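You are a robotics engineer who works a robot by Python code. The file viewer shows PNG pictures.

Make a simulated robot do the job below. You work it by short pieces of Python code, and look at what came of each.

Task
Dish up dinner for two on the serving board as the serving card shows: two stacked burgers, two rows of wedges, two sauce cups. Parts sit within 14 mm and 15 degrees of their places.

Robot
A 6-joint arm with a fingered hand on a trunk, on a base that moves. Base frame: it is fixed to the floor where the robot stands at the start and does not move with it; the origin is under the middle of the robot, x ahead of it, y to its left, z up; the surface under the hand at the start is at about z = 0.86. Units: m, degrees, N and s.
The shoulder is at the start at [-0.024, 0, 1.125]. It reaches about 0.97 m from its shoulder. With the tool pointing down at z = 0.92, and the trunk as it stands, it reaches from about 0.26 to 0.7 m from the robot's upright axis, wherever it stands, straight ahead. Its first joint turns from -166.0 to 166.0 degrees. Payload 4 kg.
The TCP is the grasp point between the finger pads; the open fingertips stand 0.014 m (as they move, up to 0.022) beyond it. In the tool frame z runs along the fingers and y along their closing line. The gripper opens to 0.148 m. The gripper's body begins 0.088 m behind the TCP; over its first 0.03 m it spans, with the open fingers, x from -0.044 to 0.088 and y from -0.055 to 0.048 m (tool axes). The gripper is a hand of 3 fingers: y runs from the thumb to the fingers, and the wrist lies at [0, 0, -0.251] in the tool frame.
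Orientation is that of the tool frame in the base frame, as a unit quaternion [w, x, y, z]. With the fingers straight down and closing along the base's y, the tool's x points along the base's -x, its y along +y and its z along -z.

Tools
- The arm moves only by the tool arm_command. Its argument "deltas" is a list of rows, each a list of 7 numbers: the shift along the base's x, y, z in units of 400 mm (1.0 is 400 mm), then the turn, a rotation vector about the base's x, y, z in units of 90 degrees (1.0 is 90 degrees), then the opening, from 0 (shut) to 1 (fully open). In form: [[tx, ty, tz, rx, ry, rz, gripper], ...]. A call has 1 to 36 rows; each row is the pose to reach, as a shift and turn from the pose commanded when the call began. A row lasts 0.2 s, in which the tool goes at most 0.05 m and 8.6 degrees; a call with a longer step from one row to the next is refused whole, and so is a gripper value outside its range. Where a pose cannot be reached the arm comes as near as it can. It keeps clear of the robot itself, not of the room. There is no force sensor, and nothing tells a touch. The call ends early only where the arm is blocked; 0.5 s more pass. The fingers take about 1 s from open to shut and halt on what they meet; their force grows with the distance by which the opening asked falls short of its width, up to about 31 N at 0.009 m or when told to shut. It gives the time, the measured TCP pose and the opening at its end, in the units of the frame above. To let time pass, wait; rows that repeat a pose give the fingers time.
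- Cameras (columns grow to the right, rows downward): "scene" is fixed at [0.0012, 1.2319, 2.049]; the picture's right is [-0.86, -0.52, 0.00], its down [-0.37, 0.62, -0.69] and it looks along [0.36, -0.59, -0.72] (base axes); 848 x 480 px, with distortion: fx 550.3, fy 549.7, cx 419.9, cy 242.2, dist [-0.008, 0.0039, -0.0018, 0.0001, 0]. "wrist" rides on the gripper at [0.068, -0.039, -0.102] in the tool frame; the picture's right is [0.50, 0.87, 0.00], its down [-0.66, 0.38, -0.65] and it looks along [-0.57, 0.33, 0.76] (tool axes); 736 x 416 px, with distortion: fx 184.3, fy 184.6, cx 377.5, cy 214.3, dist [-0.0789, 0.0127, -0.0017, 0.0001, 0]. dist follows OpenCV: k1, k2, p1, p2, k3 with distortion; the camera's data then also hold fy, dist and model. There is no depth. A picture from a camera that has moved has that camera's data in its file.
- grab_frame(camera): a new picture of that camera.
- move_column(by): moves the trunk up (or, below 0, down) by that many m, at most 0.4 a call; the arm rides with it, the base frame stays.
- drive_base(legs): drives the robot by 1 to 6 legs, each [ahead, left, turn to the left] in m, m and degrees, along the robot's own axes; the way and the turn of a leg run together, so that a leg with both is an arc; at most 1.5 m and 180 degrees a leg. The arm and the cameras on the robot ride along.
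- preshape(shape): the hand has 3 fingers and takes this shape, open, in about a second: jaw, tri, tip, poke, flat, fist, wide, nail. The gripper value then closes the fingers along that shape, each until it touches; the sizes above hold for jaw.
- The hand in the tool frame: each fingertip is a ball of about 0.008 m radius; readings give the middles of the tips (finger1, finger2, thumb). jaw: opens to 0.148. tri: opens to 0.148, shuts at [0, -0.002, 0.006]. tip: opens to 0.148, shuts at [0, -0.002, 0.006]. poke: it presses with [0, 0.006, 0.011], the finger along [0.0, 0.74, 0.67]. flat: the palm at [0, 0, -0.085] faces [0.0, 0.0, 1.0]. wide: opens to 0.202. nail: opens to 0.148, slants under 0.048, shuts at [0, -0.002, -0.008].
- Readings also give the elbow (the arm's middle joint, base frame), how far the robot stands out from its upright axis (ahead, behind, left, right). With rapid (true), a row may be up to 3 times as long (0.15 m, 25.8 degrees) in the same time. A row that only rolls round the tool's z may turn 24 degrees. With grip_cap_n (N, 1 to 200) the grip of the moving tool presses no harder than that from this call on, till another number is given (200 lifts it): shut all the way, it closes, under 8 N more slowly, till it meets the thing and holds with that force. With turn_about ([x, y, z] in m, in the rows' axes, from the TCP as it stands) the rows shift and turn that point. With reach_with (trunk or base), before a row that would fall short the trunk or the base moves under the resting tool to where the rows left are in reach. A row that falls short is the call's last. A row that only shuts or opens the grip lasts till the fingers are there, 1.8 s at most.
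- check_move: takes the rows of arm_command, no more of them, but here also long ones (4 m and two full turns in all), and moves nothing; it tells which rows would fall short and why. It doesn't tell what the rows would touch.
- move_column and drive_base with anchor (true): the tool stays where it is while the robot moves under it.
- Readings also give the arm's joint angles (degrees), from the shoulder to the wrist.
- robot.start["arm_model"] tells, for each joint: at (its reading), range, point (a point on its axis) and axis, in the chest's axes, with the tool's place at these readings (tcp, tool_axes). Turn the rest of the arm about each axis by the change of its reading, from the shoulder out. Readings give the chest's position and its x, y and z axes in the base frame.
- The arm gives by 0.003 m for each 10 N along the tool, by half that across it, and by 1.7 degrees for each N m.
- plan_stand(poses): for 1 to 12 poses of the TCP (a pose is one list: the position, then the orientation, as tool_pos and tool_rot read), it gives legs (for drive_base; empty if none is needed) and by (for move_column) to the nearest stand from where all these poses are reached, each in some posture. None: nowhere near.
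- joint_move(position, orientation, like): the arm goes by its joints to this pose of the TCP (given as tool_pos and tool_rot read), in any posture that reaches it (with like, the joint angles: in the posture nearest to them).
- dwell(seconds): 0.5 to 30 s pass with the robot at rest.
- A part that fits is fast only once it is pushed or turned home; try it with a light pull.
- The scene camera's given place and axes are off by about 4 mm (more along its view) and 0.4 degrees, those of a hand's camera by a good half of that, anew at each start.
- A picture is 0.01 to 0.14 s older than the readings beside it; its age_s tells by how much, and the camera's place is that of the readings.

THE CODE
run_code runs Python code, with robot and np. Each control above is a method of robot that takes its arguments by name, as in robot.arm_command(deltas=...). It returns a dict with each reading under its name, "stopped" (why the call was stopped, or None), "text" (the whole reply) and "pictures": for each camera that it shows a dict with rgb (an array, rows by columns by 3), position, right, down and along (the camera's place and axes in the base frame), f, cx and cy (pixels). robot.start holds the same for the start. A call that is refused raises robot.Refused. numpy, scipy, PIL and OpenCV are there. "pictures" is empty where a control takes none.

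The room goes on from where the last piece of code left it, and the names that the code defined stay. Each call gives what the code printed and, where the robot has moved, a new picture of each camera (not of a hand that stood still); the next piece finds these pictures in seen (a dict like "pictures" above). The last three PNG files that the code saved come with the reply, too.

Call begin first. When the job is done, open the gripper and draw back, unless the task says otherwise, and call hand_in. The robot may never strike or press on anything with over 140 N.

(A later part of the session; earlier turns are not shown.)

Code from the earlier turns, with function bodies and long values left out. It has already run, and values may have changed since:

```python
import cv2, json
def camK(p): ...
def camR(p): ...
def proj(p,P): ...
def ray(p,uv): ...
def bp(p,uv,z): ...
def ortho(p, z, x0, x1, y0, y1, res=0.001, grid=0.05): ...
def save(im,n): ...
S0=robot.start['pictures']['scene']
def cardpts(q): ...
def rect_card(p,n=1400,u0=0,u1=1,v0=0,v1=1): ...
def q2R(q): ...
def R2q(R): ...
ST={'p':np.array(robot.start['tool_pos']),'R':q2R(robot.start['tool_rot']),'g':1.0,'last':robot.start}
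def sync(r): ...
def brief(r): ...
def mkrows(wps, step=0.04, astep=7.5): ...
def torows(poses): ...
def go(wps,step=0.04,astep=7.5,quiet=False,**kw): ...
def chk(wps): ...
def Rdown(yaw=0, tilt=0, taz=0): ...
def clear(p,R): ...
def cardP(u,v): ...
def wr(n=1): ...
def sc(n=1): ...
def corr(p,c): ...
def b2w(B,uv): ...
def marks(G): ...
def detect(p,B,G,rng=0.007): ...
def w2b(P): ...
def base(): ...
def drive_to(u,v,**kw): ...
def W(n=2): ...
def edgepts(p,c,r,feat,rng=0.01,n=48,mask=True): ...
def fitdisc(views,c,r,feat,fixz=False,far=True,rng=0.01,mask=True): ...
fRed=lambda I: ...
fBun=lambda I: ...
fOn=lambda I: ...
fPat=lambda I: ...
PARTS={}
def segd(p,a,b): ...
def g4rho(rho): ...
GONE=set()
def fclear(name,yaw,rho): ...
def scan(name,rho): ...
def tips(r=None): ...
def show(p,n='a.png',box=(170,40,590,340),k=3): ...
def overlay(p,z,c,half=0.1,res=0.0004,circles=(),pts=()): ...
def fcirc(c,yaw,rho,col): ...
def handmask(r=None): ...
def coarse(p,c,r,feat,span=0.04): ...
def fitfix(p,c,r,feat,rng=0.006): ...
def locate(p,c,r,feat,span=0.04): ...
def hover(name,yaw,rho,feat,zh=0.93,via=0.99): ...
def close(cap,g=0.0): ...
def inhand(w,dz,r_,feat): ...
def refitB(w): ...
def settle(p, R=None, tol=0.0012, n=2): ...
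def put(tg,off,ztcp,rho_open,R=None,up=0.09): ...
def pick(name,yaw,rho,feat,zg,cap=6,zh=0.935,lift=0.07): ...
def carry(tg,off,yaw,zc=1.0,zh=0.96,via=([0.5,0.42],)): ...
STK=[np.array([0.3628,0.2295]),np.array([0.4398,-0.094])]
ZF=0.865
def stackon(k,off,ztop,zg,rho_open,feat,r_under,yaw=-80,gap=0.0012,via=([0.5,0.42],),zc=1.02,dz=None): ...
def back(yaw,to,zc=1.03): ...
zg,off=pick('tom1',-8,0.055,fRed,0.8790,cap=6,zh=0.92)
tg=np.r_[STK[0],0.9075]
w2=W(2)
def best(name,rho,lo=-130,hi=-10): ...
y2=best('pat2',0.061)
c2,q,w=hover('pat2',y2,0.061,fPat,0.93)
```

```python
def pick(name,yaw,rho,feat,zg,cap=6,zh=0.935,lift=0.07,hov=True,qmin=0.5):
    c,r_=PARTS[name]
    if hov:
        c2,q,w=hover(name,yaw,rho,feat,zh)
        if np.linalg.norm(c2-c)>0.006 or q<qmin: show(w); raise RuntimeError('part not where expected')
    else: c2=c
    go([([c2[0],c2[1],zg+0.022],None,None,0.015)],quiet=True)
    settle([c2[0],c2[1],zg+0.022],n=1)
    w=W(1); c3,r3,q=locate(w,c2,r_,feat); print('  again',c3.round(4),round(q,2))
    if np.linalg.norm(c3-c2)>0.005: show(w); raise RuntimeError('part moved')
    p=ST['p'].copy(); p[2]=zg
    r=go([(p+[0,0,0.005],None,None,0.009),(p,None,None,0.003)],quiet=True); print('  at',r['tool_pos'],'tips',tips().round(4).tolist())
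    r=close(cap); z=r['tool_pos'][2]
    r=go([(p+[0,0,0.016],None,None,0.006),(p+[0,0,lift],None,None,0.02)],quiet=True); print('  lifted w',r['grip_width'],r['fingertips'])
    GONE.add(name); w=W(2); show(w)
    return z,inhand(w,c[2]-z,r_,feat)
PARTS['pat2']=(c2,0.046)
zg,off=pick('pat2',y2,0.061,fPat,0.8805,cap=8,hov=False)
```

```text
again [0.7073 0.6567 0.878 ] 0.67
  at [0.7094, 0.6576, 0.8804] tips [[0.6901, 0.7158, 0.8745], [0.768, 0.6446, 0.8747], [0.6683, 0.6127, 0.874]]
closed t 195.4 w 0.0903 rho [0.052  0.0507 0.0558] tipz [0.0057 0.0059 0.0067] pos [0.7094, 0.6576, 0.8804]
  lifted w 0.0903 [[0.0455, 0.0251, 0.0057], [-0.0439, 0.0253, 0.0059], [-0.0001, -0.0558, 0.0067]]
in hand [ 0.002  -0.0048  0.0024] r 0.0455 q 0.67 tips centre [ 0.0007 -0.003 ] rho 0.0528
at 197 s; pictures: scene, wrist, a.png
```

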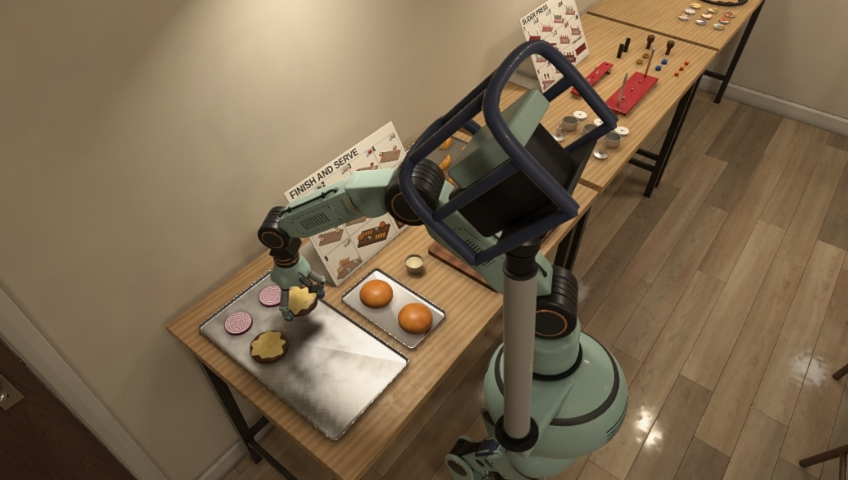

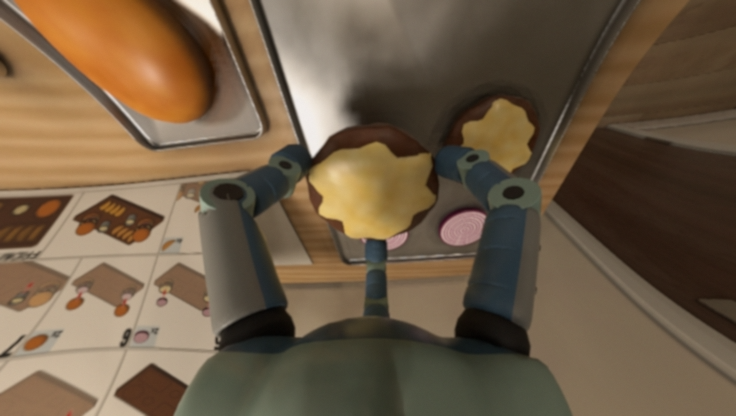

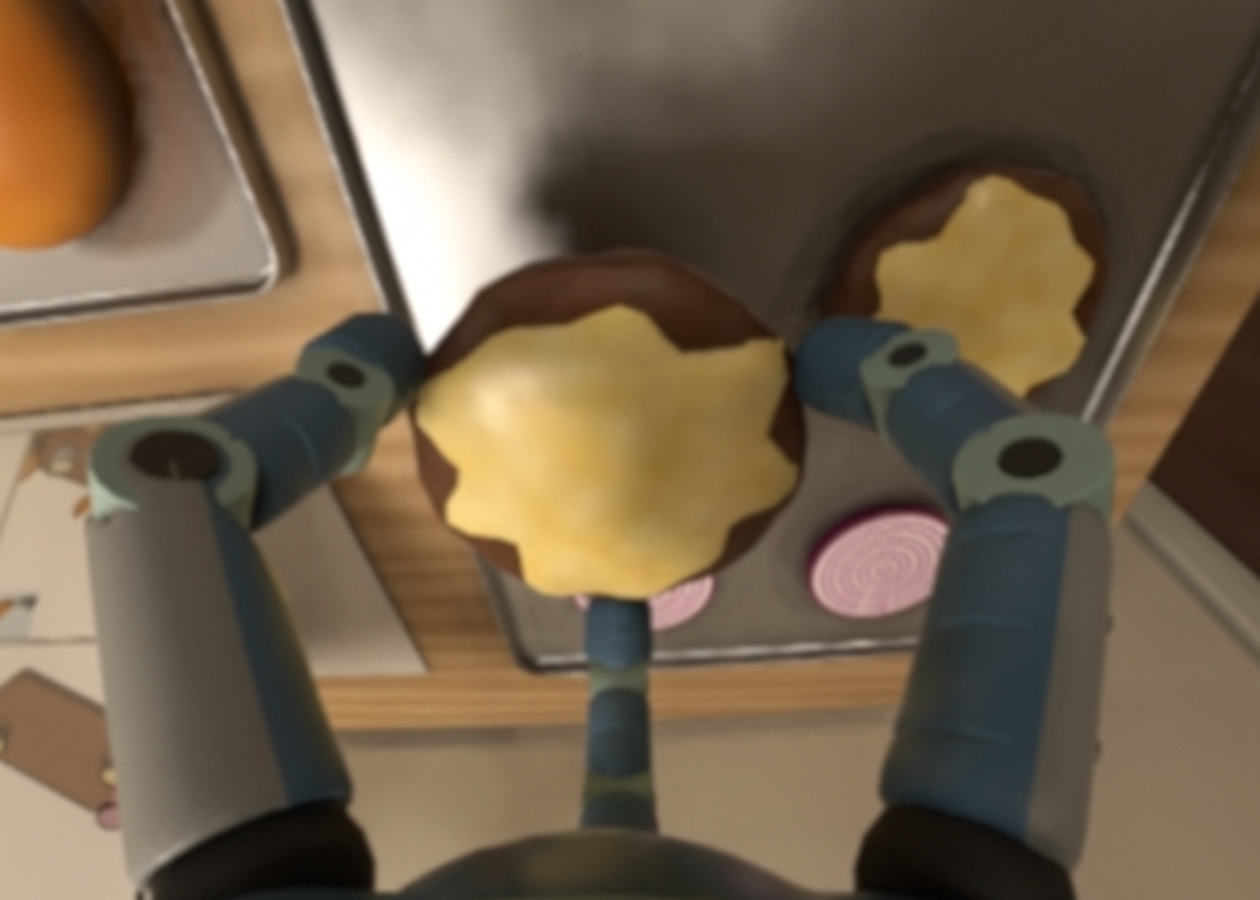

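```python
w=stackon(1,np.array([0.0012,-0.0037,0]),0.9085,zg,0.066,fRed,0.0365,gap=0.0008,via=([0.6,0.62],[0.5,0.42]))
tg=np.r_[STK[1],0.922]
save(overlay(w,0.922,tg,circles=[(tg,0.046,(0,255,0))]),'a.png')
```

```text
carried [0.4454, -0.0955, 1.0077] w 0.0899 j [56.4, 46.5, 0.0, 57.7, 6.4, 71.6, -75.0]
under [ 0.4412 -0.0939  0.9085] d mm [1.4 0.1 0. ] r 0.0364 q 0.54
board shift mm [-1.4 -1. ] deg -0.08 n 53 res 0.37
down [0.4435, -0.0941, 0.9245] want [ 0.4437 -0.0945  0.9247] w 0.0897 tipz [0.0057 0.0062 0.0052]
open 0.1175 [[0.0574, 0.0329, 0.0058], [-0.0564, 0.0329, 0.0058], [-0.0001, -0.0663, 0.0059]]
at 210 s; pictures: scene, wrist, a.png
```

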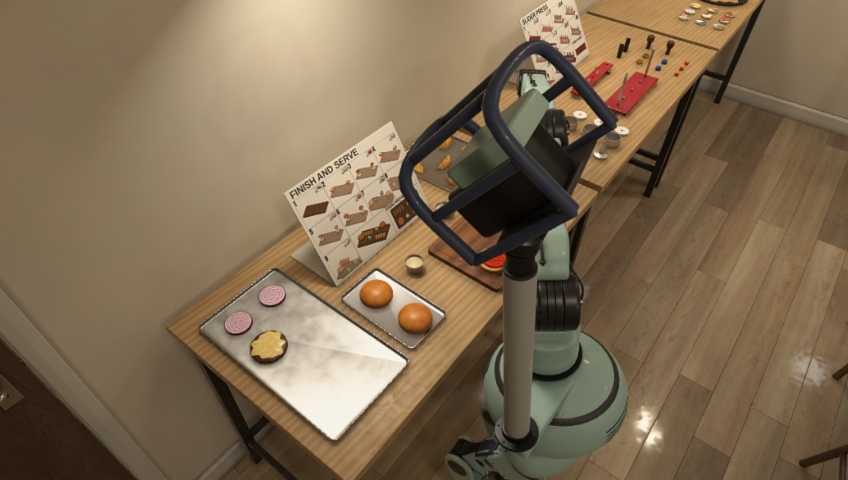

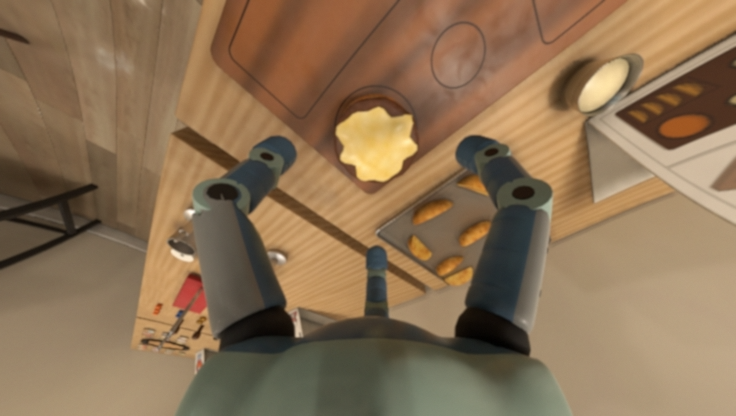

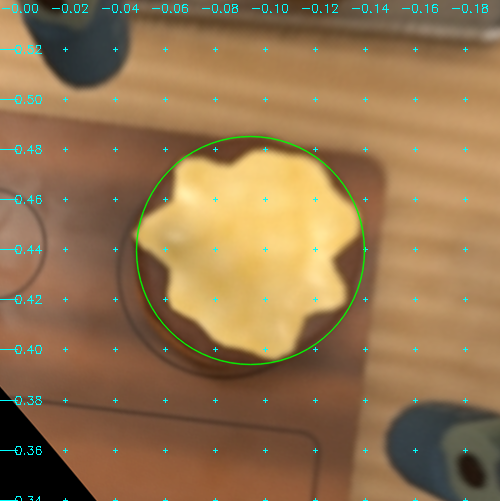

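```python
WP1=w
scan('pat1',0.061); y1=best('pat1',0.061)
back(y1,[0.62,0.72])
chk([([0.7194,0.7715,0.99],None,None),([0.7194,0.7715,0.88],None,None)])
zg,off=pick('pat1',y1,0.062,fPat,0.8805,cap=8)
```

```text
pat1 [(-130, 24), (-120, 21), (-110, 13), (-100, 7), (-90, 2), (-80, -2), (-70, -3), (-60, -3), (-50, -1), (-40, 3), (-30, 8), (-20, 15), (-10, 24)]
pat1 best yaw -126 clear mm 26.7
every row is in reach
fingertips at the last pose, as now bent (base frame): [[0.781, 0.799, 0.874], [0.713, 0.707, 0.874], [0.667, 0.811, 0.874]]
pat1 at [0.721  0.7735 0.878 ] moved mm [1.6 2.  0. ] r 0.0453 q 0.84
  again [0.7218 0.7737 0.878 ] 0.75
  at [0.7212, 0.7743, 0.8803] tips [[0.7769, 0.8, 0.8743], [0.7145, 0.7121, 0.8739], [0.6709, 0.8104, 0.8734]]
closed t 221.4 w 0.089 rho [0.0506 0.0533 0.0524] tipz [0.006  0.0056 0.0063] pos [0.7212, 0.7743, 0.8798]
  lifted w 0.089 [[0.0444, 0.0243, 0.006], [-0.0457, 0.0275, 0.0056], [0.0006, -0.0524, 0.0063]]
in hand [-0.0014 -0.002   0.0018] r 0.0457 q 0.69 tips centre [-0.0016 -0.0003] rho 0.0521
at 223 s; pictures: scene, wrist, a.png
```

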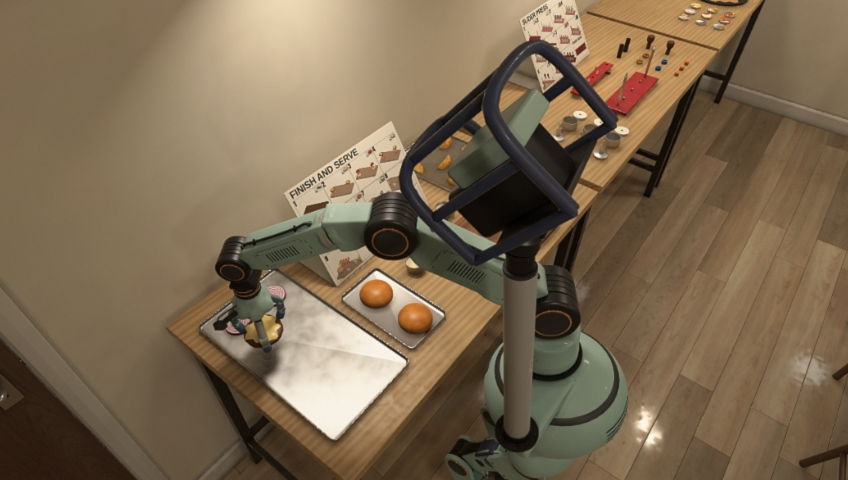

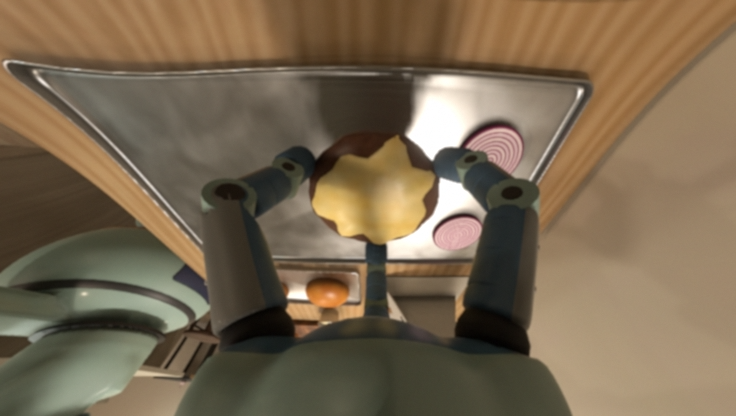

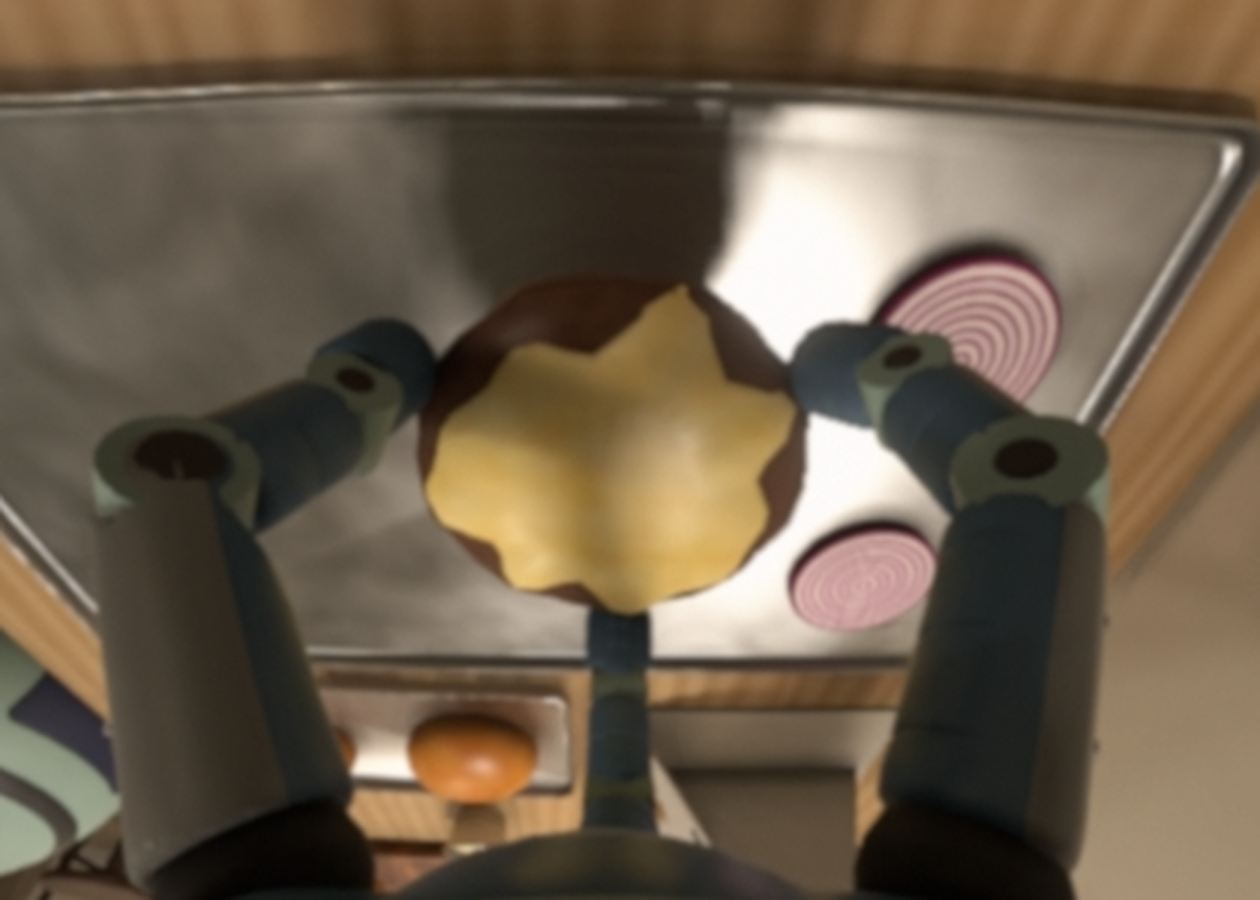

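```python
w=stackon(0,np.array([-0.0015,-0.001,0]),0.9085,zg,0.066,fRed,0.0365,gap=0.0005,via=([0.6,0.65],[0.5,0.42]))
tg=np.r_[STK[0],0.922]; WP0=w
save(overlay(w,0.922,tg,circles=[(tg,0.046,(0,255,0))]),'a.png')
go([([0.47,0.2,1.02],Rdown(-195),None),([0.47,0.2,0.93],None,None,0.02)],astep=8.4,quiet=True); w2=W(3)
def side(p,c,az=None,half=0.07,z0=0.86,z1=0.99,res=0.0002,zg=0.01):
    d=np.array(c[:2])-p['position'][:2]; d/=np.linalg.norm(d); t=np.array([d[1],-d[0]])
    ss=np.arange(-half,half,res); zs=np.arange(z1,z0,-res); Sg,Z=np.meshgrid(ss,zs)
    P=np.stack([c[0]+Sg*t[0],c[1]+Sg*t[1],Z],-1); uv=proj(p,P.reshape(-1,3)).astype(np.float32)
    im=cv2.remap(np.ascontiguousarray(p['rgb']),uv[:,0].reshape(Z.shape),uv[:,1].reshape(Z.shape),cv2.INTER_CUBIC)
    for z in np.arange(np.ceil(z0/zg)*zg,z1,zg):
        r=int((z1-z)/res); cv2.line(im,(0,r),(15,r),(0,255,255),1); cv2.putText(im,'%.3f'%z,(16,r+4),0,0.4,(0,255,255),1)
        for s in np.arange(-0.06,0.061,0.02): cv2.drawMarker(im,(int((s+half)/res),r),(0,255,255),0,5,1)
    return im
save(side(w2,STK[0]),'b.png')
```

```text
carried [0.3654, 0.2311, 1.0086] w 0.0889 j [42.8, 1.0, 0.0, 131.6, 7.4, 42.2, -64.8]
under [0.3622 0.2301 0.9085] d mm [-0.6  0.6  0. ] r 0.0361 q 0.64
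board shift mm [ 1.8 -1.6] deg -0.12 n 65 res 0.2
down [0.363, 0.2312, 0.9239] want [0.3635 0.2312 0.9238] w 0.0889 tipz [0.0065 0.0065 0.0063]
open 0.1143 [[0.0568, 0.0333, 0.0066], [-0.0569, 0.0325, 0.0055], [-0.0006, -0.0655, 0.0056]]
at 239 s; pictures: scene, wrist, a.png, b.png
```

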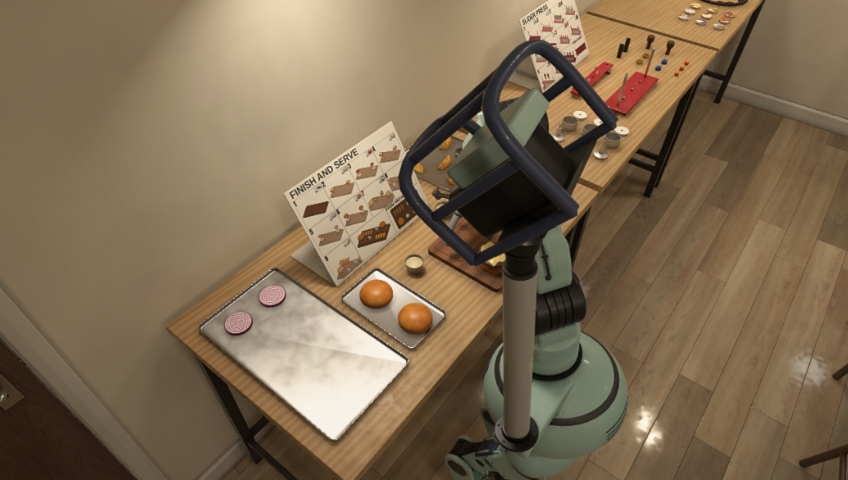

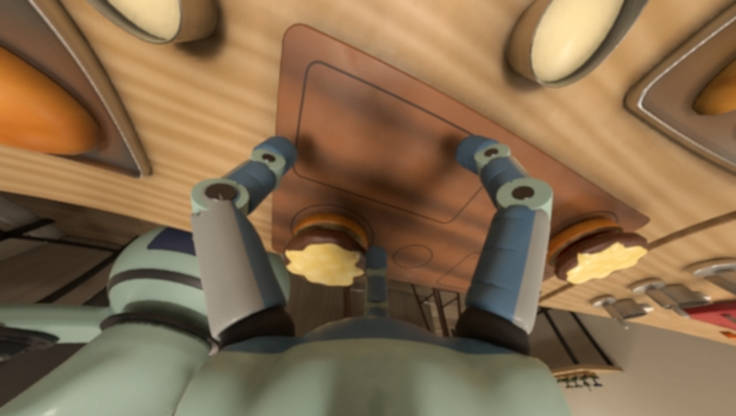

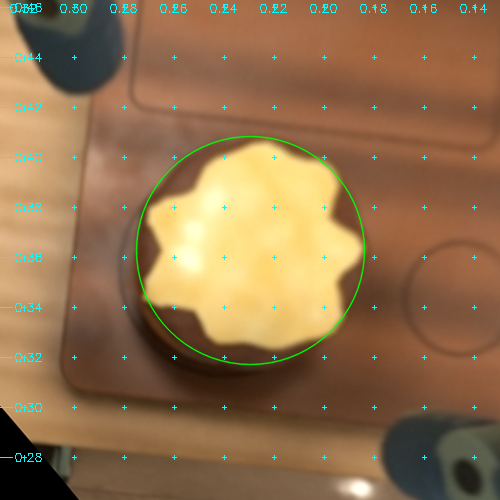

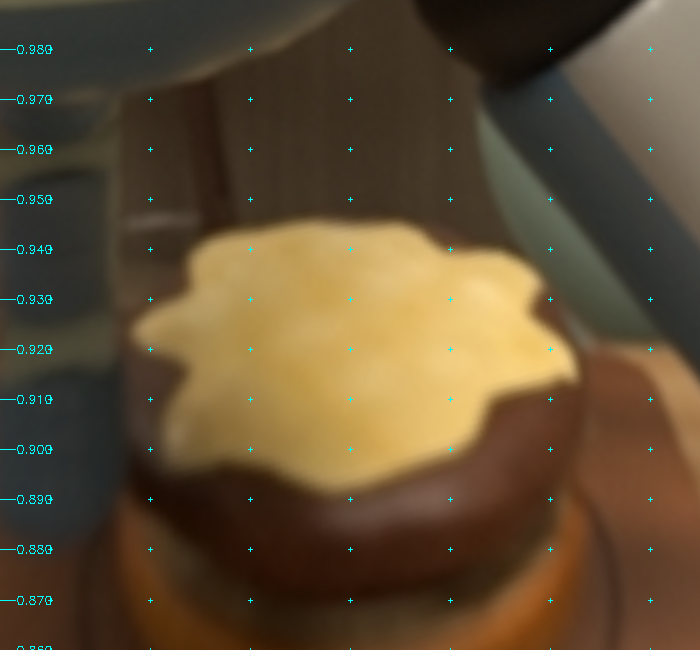

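```python
def cheese(im):
    I=im.astype(float); return (I[...,1]/(I[...,0]+1)>0.7)&(I[...,1]>100)&(I[...,2]/(I[...,0]+1)<0.62)
c=STK[0]
for z in np.arange(0.918,0.934,0.002):
    a=ortho(WP0,z,c[0]-0.052,c[0]+0.052,c[1]-0.052,c[1]+0.052,0.0004,0); b=ortho(w2,z,c[0]-0.052,c[0]+0.052,c[1]-0.052,c[1]+0.052,0.0004,0)
    ma,mb=cheese(a),cheese(b); print(round(z,3),((ma&mb).sum()/(ma|mb).sum()).round(3))
save(np.hstack([overlay(v,0.925,c,0.06,0.0002) for v in (WP0,w2)]),'a.png')
```

```text
0.918 0.483
0.92 0.532
0.922 0.602
0.924 0.687
0.926 0.761
0.928 0.694
0.93 0.609
0.932 0.536
0.934 0.472
at 239 s; pictures: a.png
```

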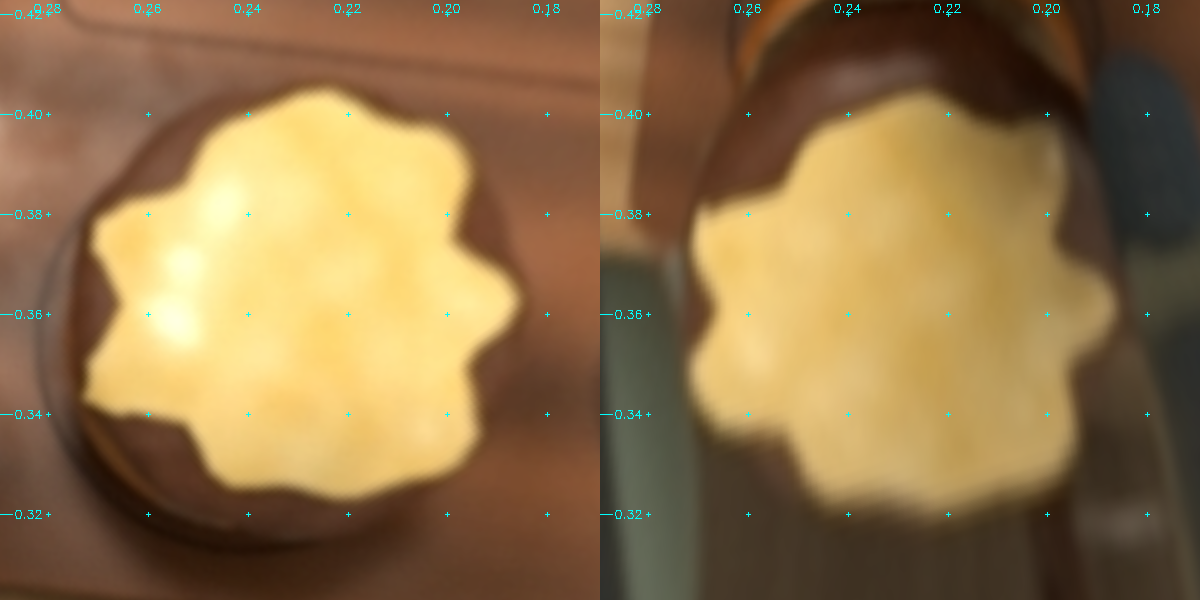

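```python
go([([0.47,0.2,1.03],None,None),([0.52,0.42,1.04],Rdown(-110),None),([0.58,0.6,1.04],Rdown(-70),None)],step=0.048,astep=8.4,quiet=True)
drive_to(-0.405,-0.27)
scan('on2',0.053); scan('on1',0.053)
y2=best('on2',0.053,-130,-30)
chk([([0.827,0.645,0.99],Rdown(y2),None),([0.827,0.645,0.878],None,None)])
```

```text
leg [0.016 0.028 0.   ] base [0.1776, 0.503, -6.7] uv [[-0.405 -0.274]] stopped None tool [0.6011, 0.6259, 1.0405] w 0.1143 t 244.6
on2 [(-130, 6), (-120, 6), (-110, 8), (-100, 11), (-90, 16), (-80, 17), (-70, 11), (-60, 7), (-50, 4), (-40, 2), (-30, 2), (-20, 4), (-10, 6)]
on1 [(-130, 7), (-120, 12), (-110, 18), (-100, 13), (-90, 8), (-80, 5), (-70, 4), (-60, 4), (-50, 4), (-40, 2), (-30, 2), (-20, 4), (-10, 7)]
on2 best yaw -84 clear mm 19.6
every row is in reach
fingertips at the last pose, as now bent (base frame): [[0.854, 0.706, 0.872], [0.866, 0.592, 0.872], [0.761, 0.638, 0.872]]
at 245 s; pictures: scene, wrist
```

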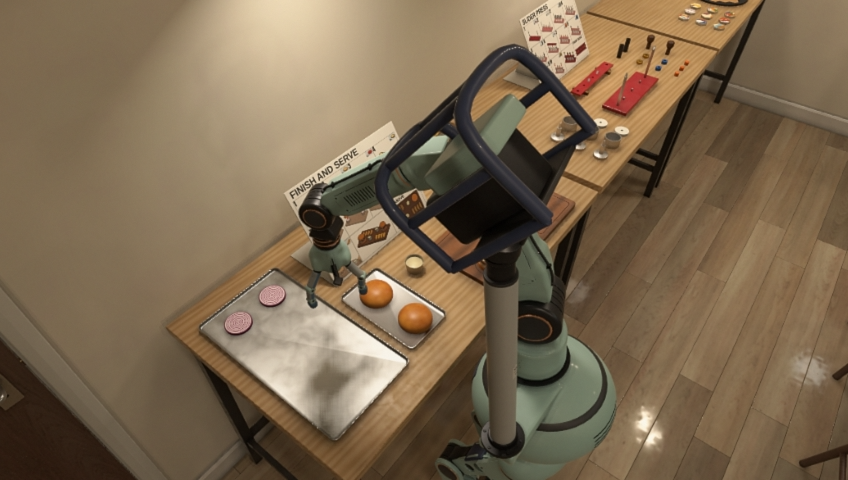

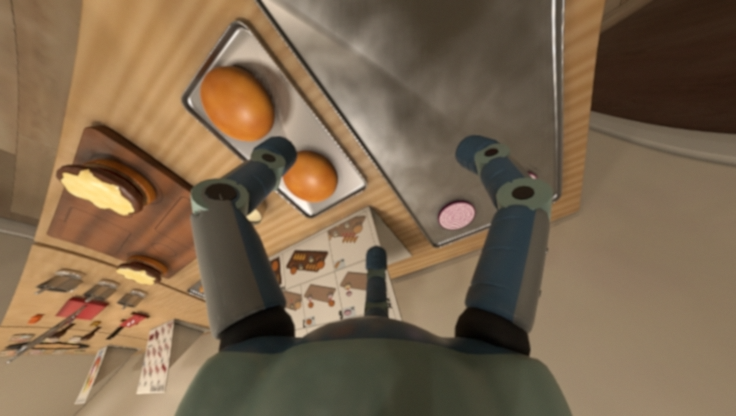

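```python
go([([0.72,0.68,1.0],Rdown(y2),g4rho(0.054))],quiet=True)
zg,off=pick('on2',y2,0.054,fOn,0.8790,cap=6,zh=0.92)
```

```text
on2 at [0.8269 0.642  0.874 ] moved mm [-0.1 -3.   0. ] r 0.0364 q 0.93
  again [0.8266 0.6423 0.874 ] 0.9
  at [0.8277, 0.6423, 0.878] tips [[0.8497, 0.6918, 0.8719], [0.8596, 0.5993, 0.8719], [0.7739, 0.6365, 0.8715]]
closed t 252.4 w 0.0645 rho [0.0407 0.0401 0.0391] tipz [0.006  0.006  0.0061] pos [0.8277, 0.6423, 0.878]
  lifted w 0.0644 [[0.0349, 0.021, 0.006], [-0.0348, 0.02, 0.006], [0.0002, -0.0391, 0.0061]]
in hand [-0.001   0.0016  0.004 ] r 0.0363 q 0.81 tips centre [0.0003 0.0009] rho 0.04
at 254 s; pictures: scene, wrist, a.png
```

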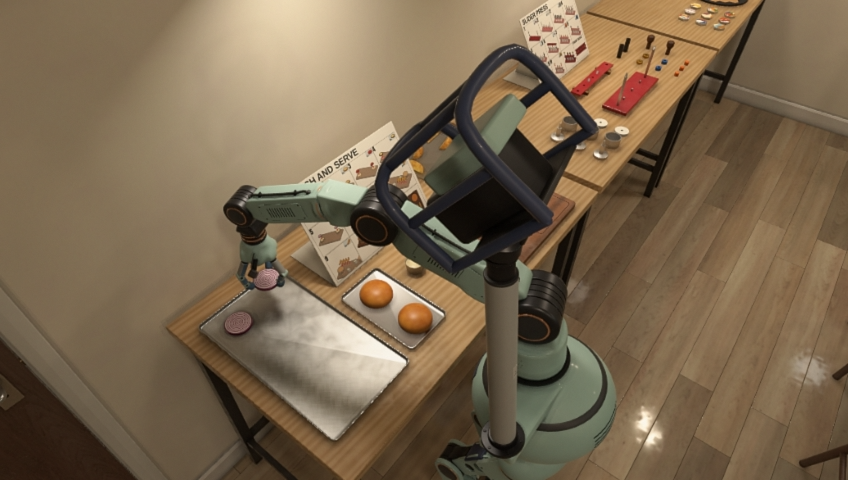

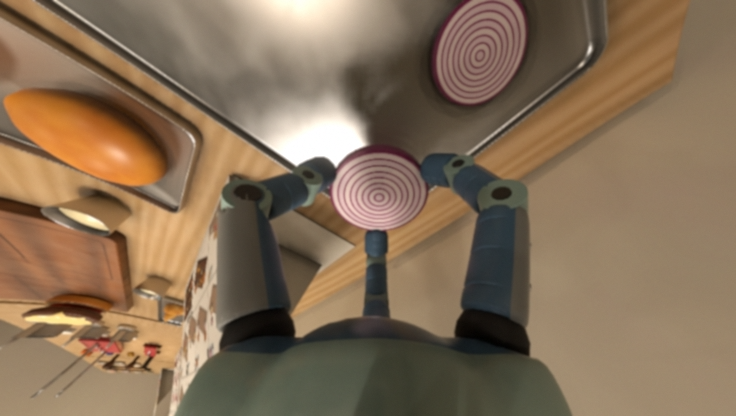

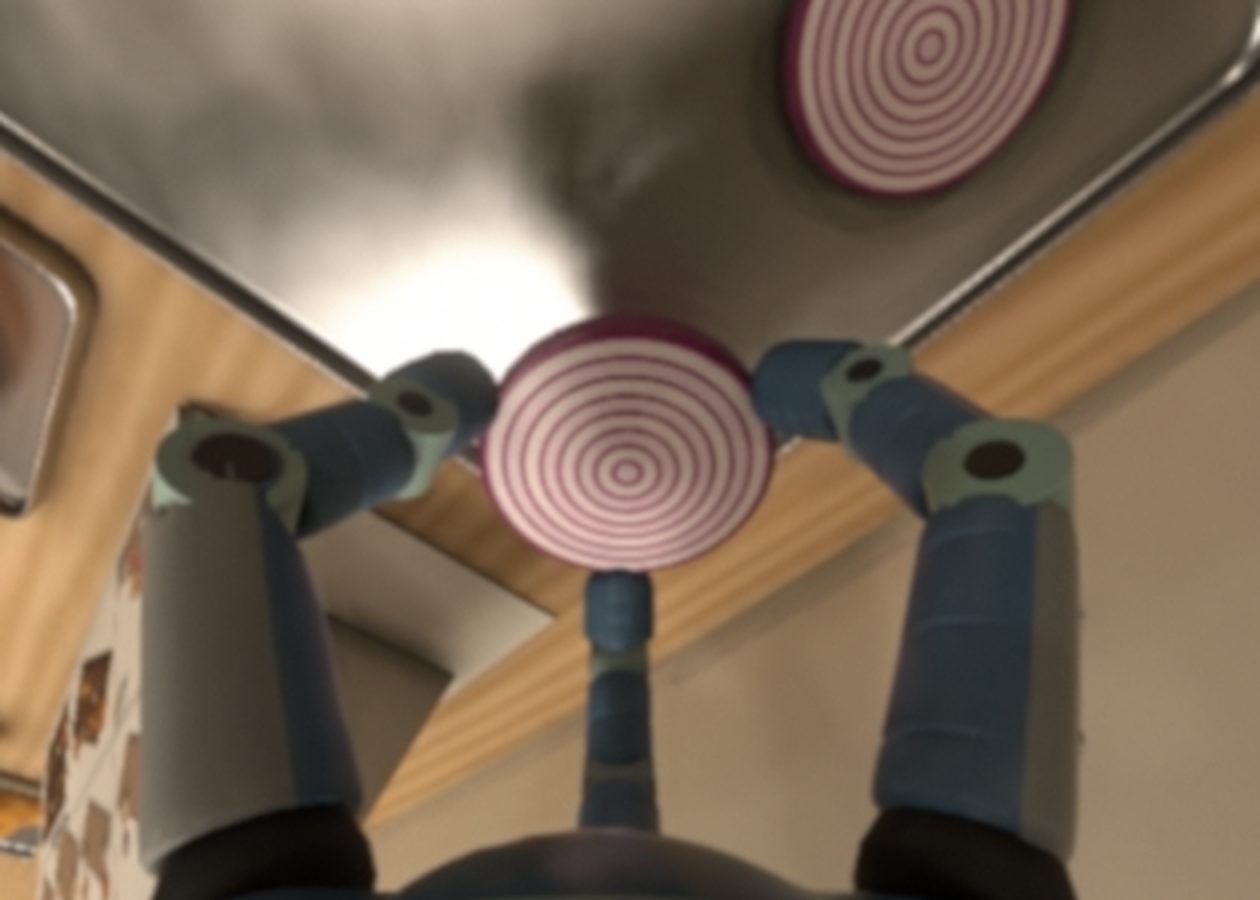

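```python
fCh=lambda I:I[...,1]
def stackon2(k,off,ztop,zg,rho_open,gap,via,yaw=-80,zc=1.04,zh=None):
    tg=np.r_[STK[k],ztop]
    w=carry(tg,off,yaw,zc=zc,zh=zh or min(zc,ztop+0.09),via=via); refitB(w)
    save(overlay(w,ztop,tg,circles=[(tg,0.046,(0,255,0))]),'b.png')
    return tg,w
go([([0.78,0.67,0.99],None,None)],quiet=True)
off=np.array([-0.0003,0.0012,0])
tg,w=stackon2(1,off,0.927,0.8785,0.058,0.0015,via=([0.6,0.65],[0.5,0.42]),zc=1.03)
w=put(tg,off,0.8785+0.927-ZF+0.0015,0.060,up=0.08)
tg=np.r_[STK[1],0.9355]; print(locate(w,tg,0.036,lambda I:(I[...,2]-I[...,1])/(I.sum(2)+20)*300))
save(overlay(w,0.9355,tg,circles=[(tg,0.036,(0,255,0))]),'a.png')
```

```text
carried [0.4399, -0.0935, 1.0187] w 0.064 j [59.6, 48.8, 0.0, 52.4, 6.7, 75.0, -77.5]
board shift mm [-1.4 -1.5] deg -0.06 n 59 res 0.13
down [0.4379, -0.0928, 0.9425] want [ 0.4386 -0.0939  0.942 ] w 0.064 tipz [0.0057 0.0055 0.0061]
open 0.1015 [[0.0508, 0.03, 0.0058], [-0.052, 0.0287, 0.0056], [0.0005, -0.0594, 0.0063]]
(array([ 0.43740168, -0.0924224 ,  0.9355    ]), np.float64(0.03588383791308564), 0.684931506849315)
at 266 s; pictures: scene, wrist, b.png, a.png
```

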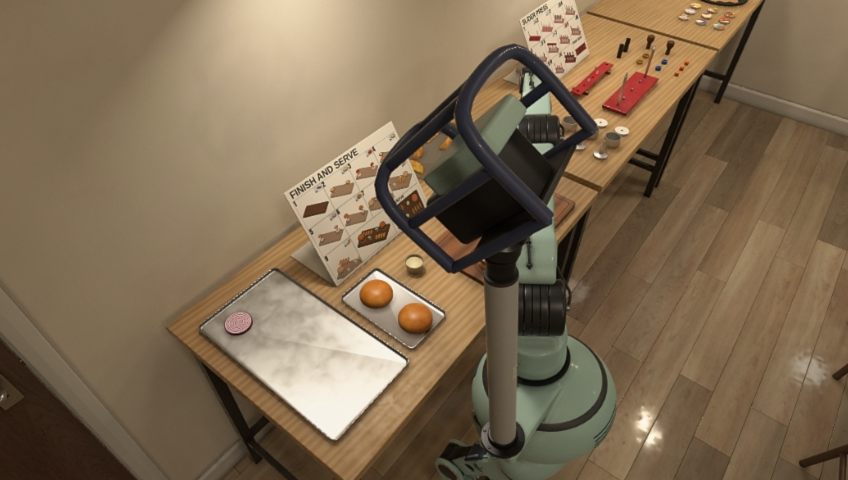

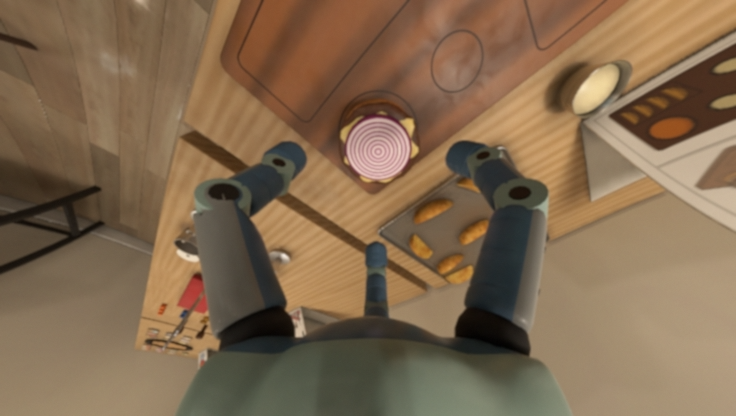

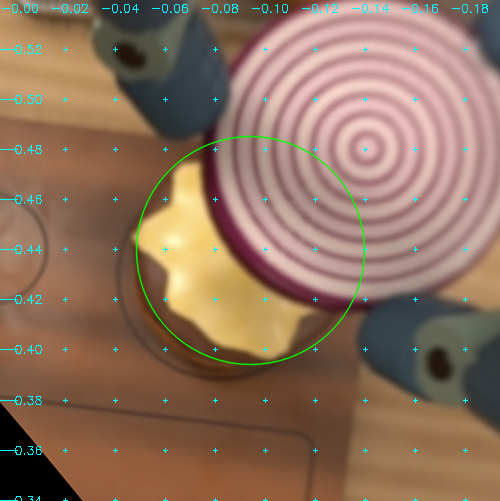

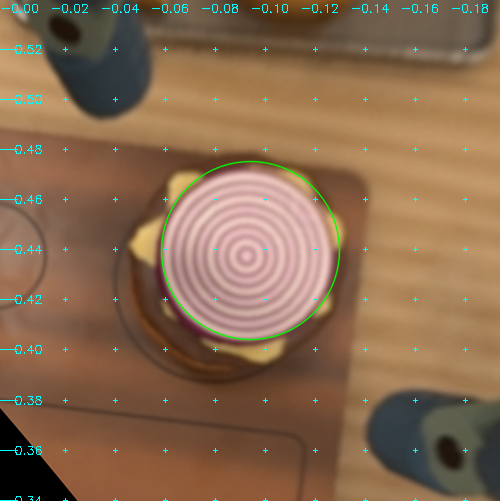

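```python
back(-100,[0.58,0.56],zc=1.04)
drive_to(-0.52,-0.276)
y1=best('on1',0.054,-130,-30)
r=chk([([0.74,0.75,1.0],Rdown(y1),None),([0.839,0.759,0.99],Rdown(y1),None),([0.839,0.759,0.878],None,None)])
assert r['text'].startswith('every')
go([([0.74,0.75,1.0],Rdown(y1),g4rho(0.054))],quiet=True)
zg,off=pick('on1',y1,0.054,fOn,0.8792,cap=6,zh=0.92)
```

```text
leg [-0.002  0.115  0.   ] base [0.1907, 0.6178, -6.6] uv [[-0.521 -0.274]] stopped None tool [0.5915, 0.6736, 1.0388] w 0.1018 t 272.2
on1 best yaw -110 clear mm 17.5
every row is in reach
fingertips at the last pose, as now bent (base frame): [[0.884, 0.796, 0.873], [0.849, 0.7, 0.873], [0.782, 0.779, 0.873]]
on1 at [0.84  0.759 0.874] moved mm [ 1. -0.  0.] r 0.0361 q 0.96
  again [0.8392 0.7575 0.874 ] 0.95
  at [0.8401, 0.7582, 0.8802] tips [[0.8815, 0.7923, 0.8741], [0.8496, 0.7057, 0.8743], [0.7893, 0.7769, 0.874]]
closed t 280.5 w 0.0647 rho [0.0413 0.0411 0.0394] tipz [0.006  0.0061 0.0068] pos [0.8401, 0.7583, 0.88]
  lifted w 0.0647 [[0.0358, 0.0206, 0.006], [-0.0353, 0.0207, 0.0069], [0.0008, -0.0394, 0.0068]]
in hand [ 0.0005 -0.0001  0.006 ] r 0.0356 q 0.8 tips centre [0.0002 0.0011] rho 0.0405
at 282 s; pictures: scene, wrist, a.png
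```

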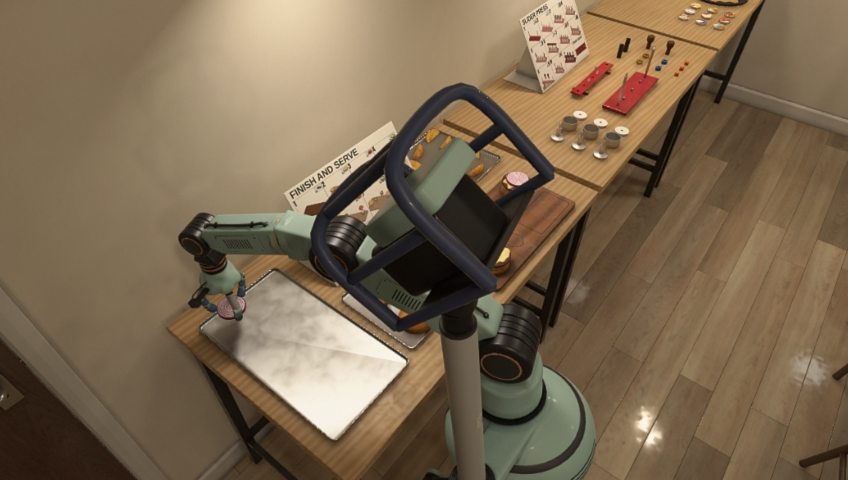

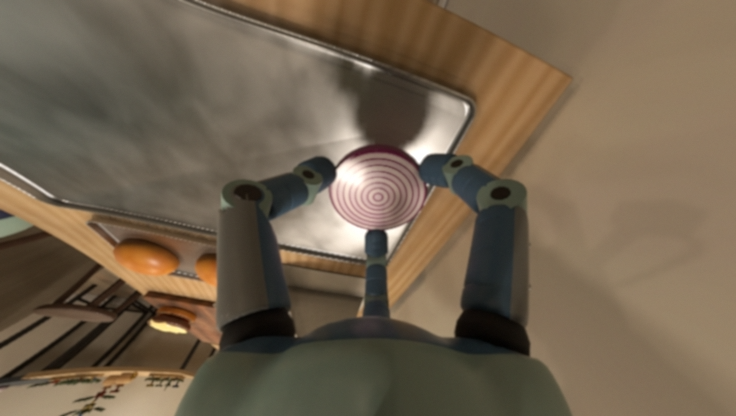

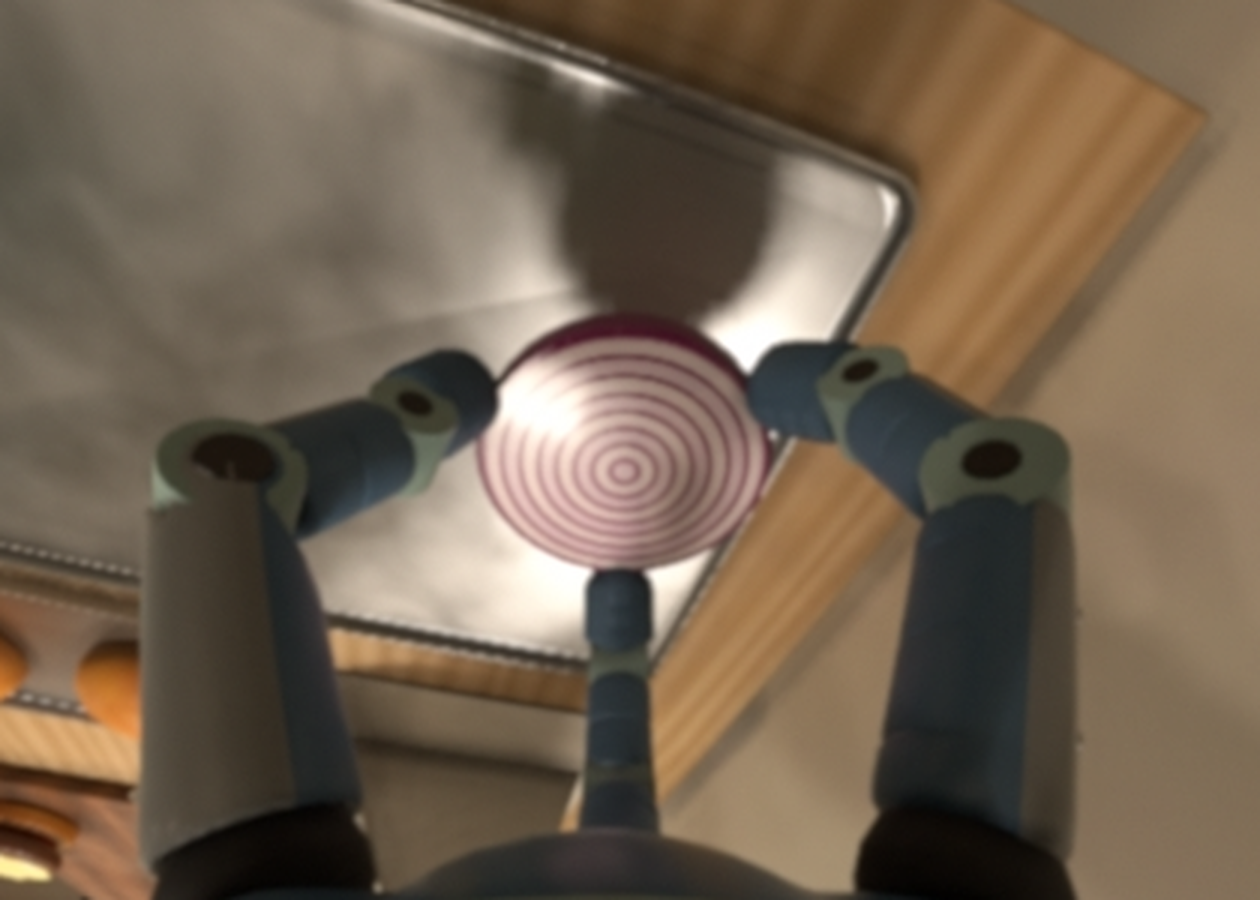

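```python
go([([0.78,0.75,0.99],None,None)],quiet=True)
off=np.array([0.0003,0.0005,0])
tg,w=stackon2(0,off,0.927,0.879,0.058,0.0015,via=([0.62,0.66],[0.5,0.4]),zc=1.03)
w=put(tg,off,0.879+0.927-ZF+0.0013,0.060,up=0.08); WO0=w
tg=np.r_[STK[0],0.9355]; print(locate(w,tg,0.036,lambda I:(I[...,2]-I[...,1])/(I.sum(2)+20)*300))
a=overlay(w,0.9355,tg,circles=[(tg,0.036,(0,255,0))])
go([([0.46,0.33,1.03],Rdown(-130),None)],astep=8.4,quiet=True); WO0b=W(2)
save(np.hstack([a,overlay(WO0b,0.9355,tg,circles=[(tg,0.036,(0,255,0))])]),'a.png')
```

```text
carried [0.3626, 0.2295, 1.018] w 0.0 j [59.3, 14.3, 0.0, 113.2, 9.0, 49.2, -81.6]
board shift mm [ 1.5 -0.5] deg -0.04 n 78 res 0.16
down [0.3636, 0.2289, 0.9435] want [0.3624 0.2291 0.9423] w 0.0 tipz [0.0067 0.0058 0.0066]
open 0.1017 [[0.0524, 0.0299, 0.006], [-0.0517, 0.0297, 0.0052], [-0.0003, -0.0599, 0.0062]]
(array([0.38133868, 0.26764758, 0.9355    ]), np.float64(0.033539078108310076), 0.3898305084745763)
at 295 s; pictures: scene, wrist, b.png, a.png
```

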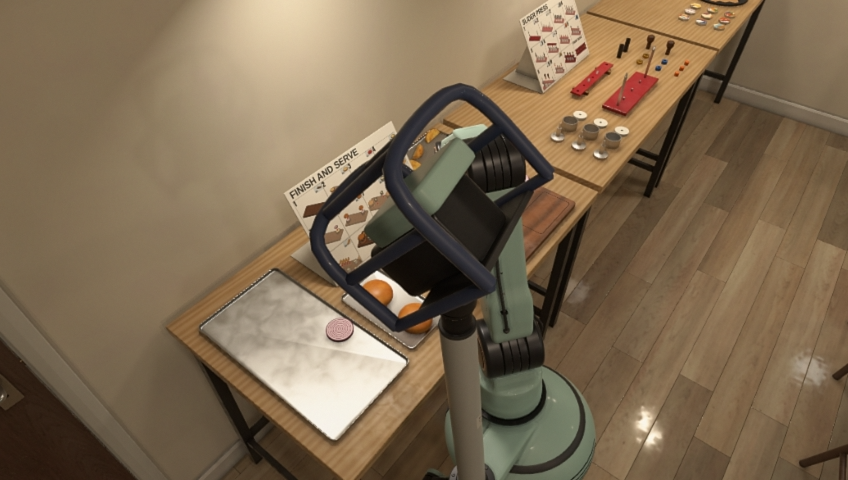

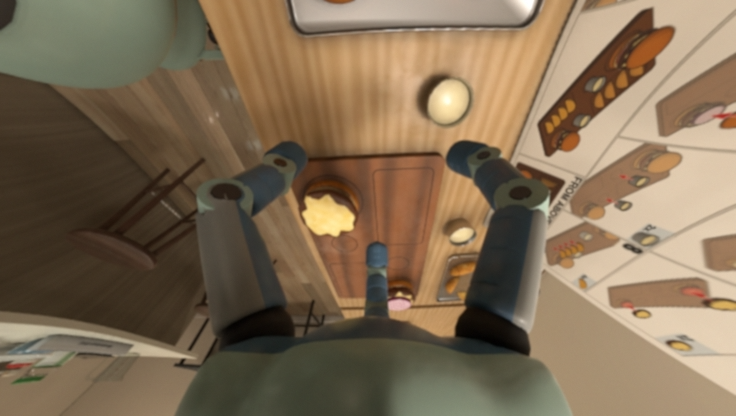

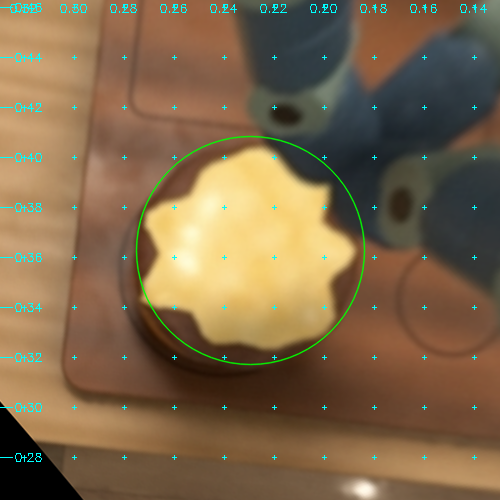

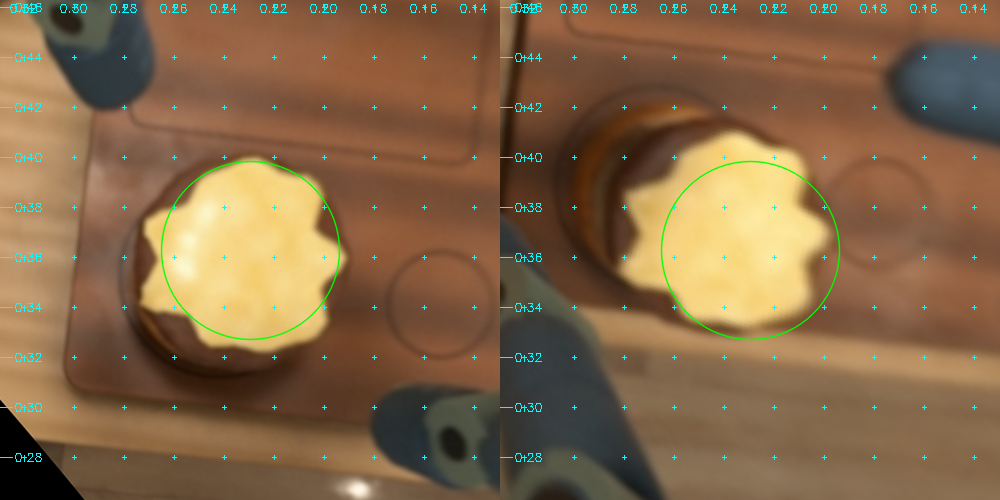

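```python
c=bp(S0,[[339.5,329]],0.874)[0]; print(c)
GONE.discard('on1'); PARTS['on1']=(np.array([c[0]-0.005,c[1],0.874]),0.036)
go([([0.52,0.5,1.03],Rdown(-90),None),([0.58,0.65,1.0],Rdown(-67),None)],astep=8.4,quiet=True)
c2,q,w=hover('on1',-67,0.054,fOn,0.92); PARTS['on1']=(c2,0.036)
scan('on1',0.053); y1=best('on1',0.053,-130,-30)
show(w,'b.png')
save(overlay(w,0.874,c2,circles=fcirc(c2,y1,0.053,(0,255,0))+[(c2,0.036,(0,0,255))]),'a.png')
```

```text
[0.60404367 0.63689427 0.874     ]
on1 at [0.6015 0.6351 0.874 ] moved mm [ 2.4 -1.8  0. ] r 0.0369 q 0.9
on1 [(-130, 0), (-120, 0), (-110, -2), (-100, -5), (-90, -10), (-80, -12), (-70, -5), (-60, -7), (-50, -14), (-40, -9), (-30, -4), (-20, -1), (-10, 0)]
on1 best yaw -126 clear mm 0.4
at 299 s; pictures: scene, wrist, b.png, a.png
```

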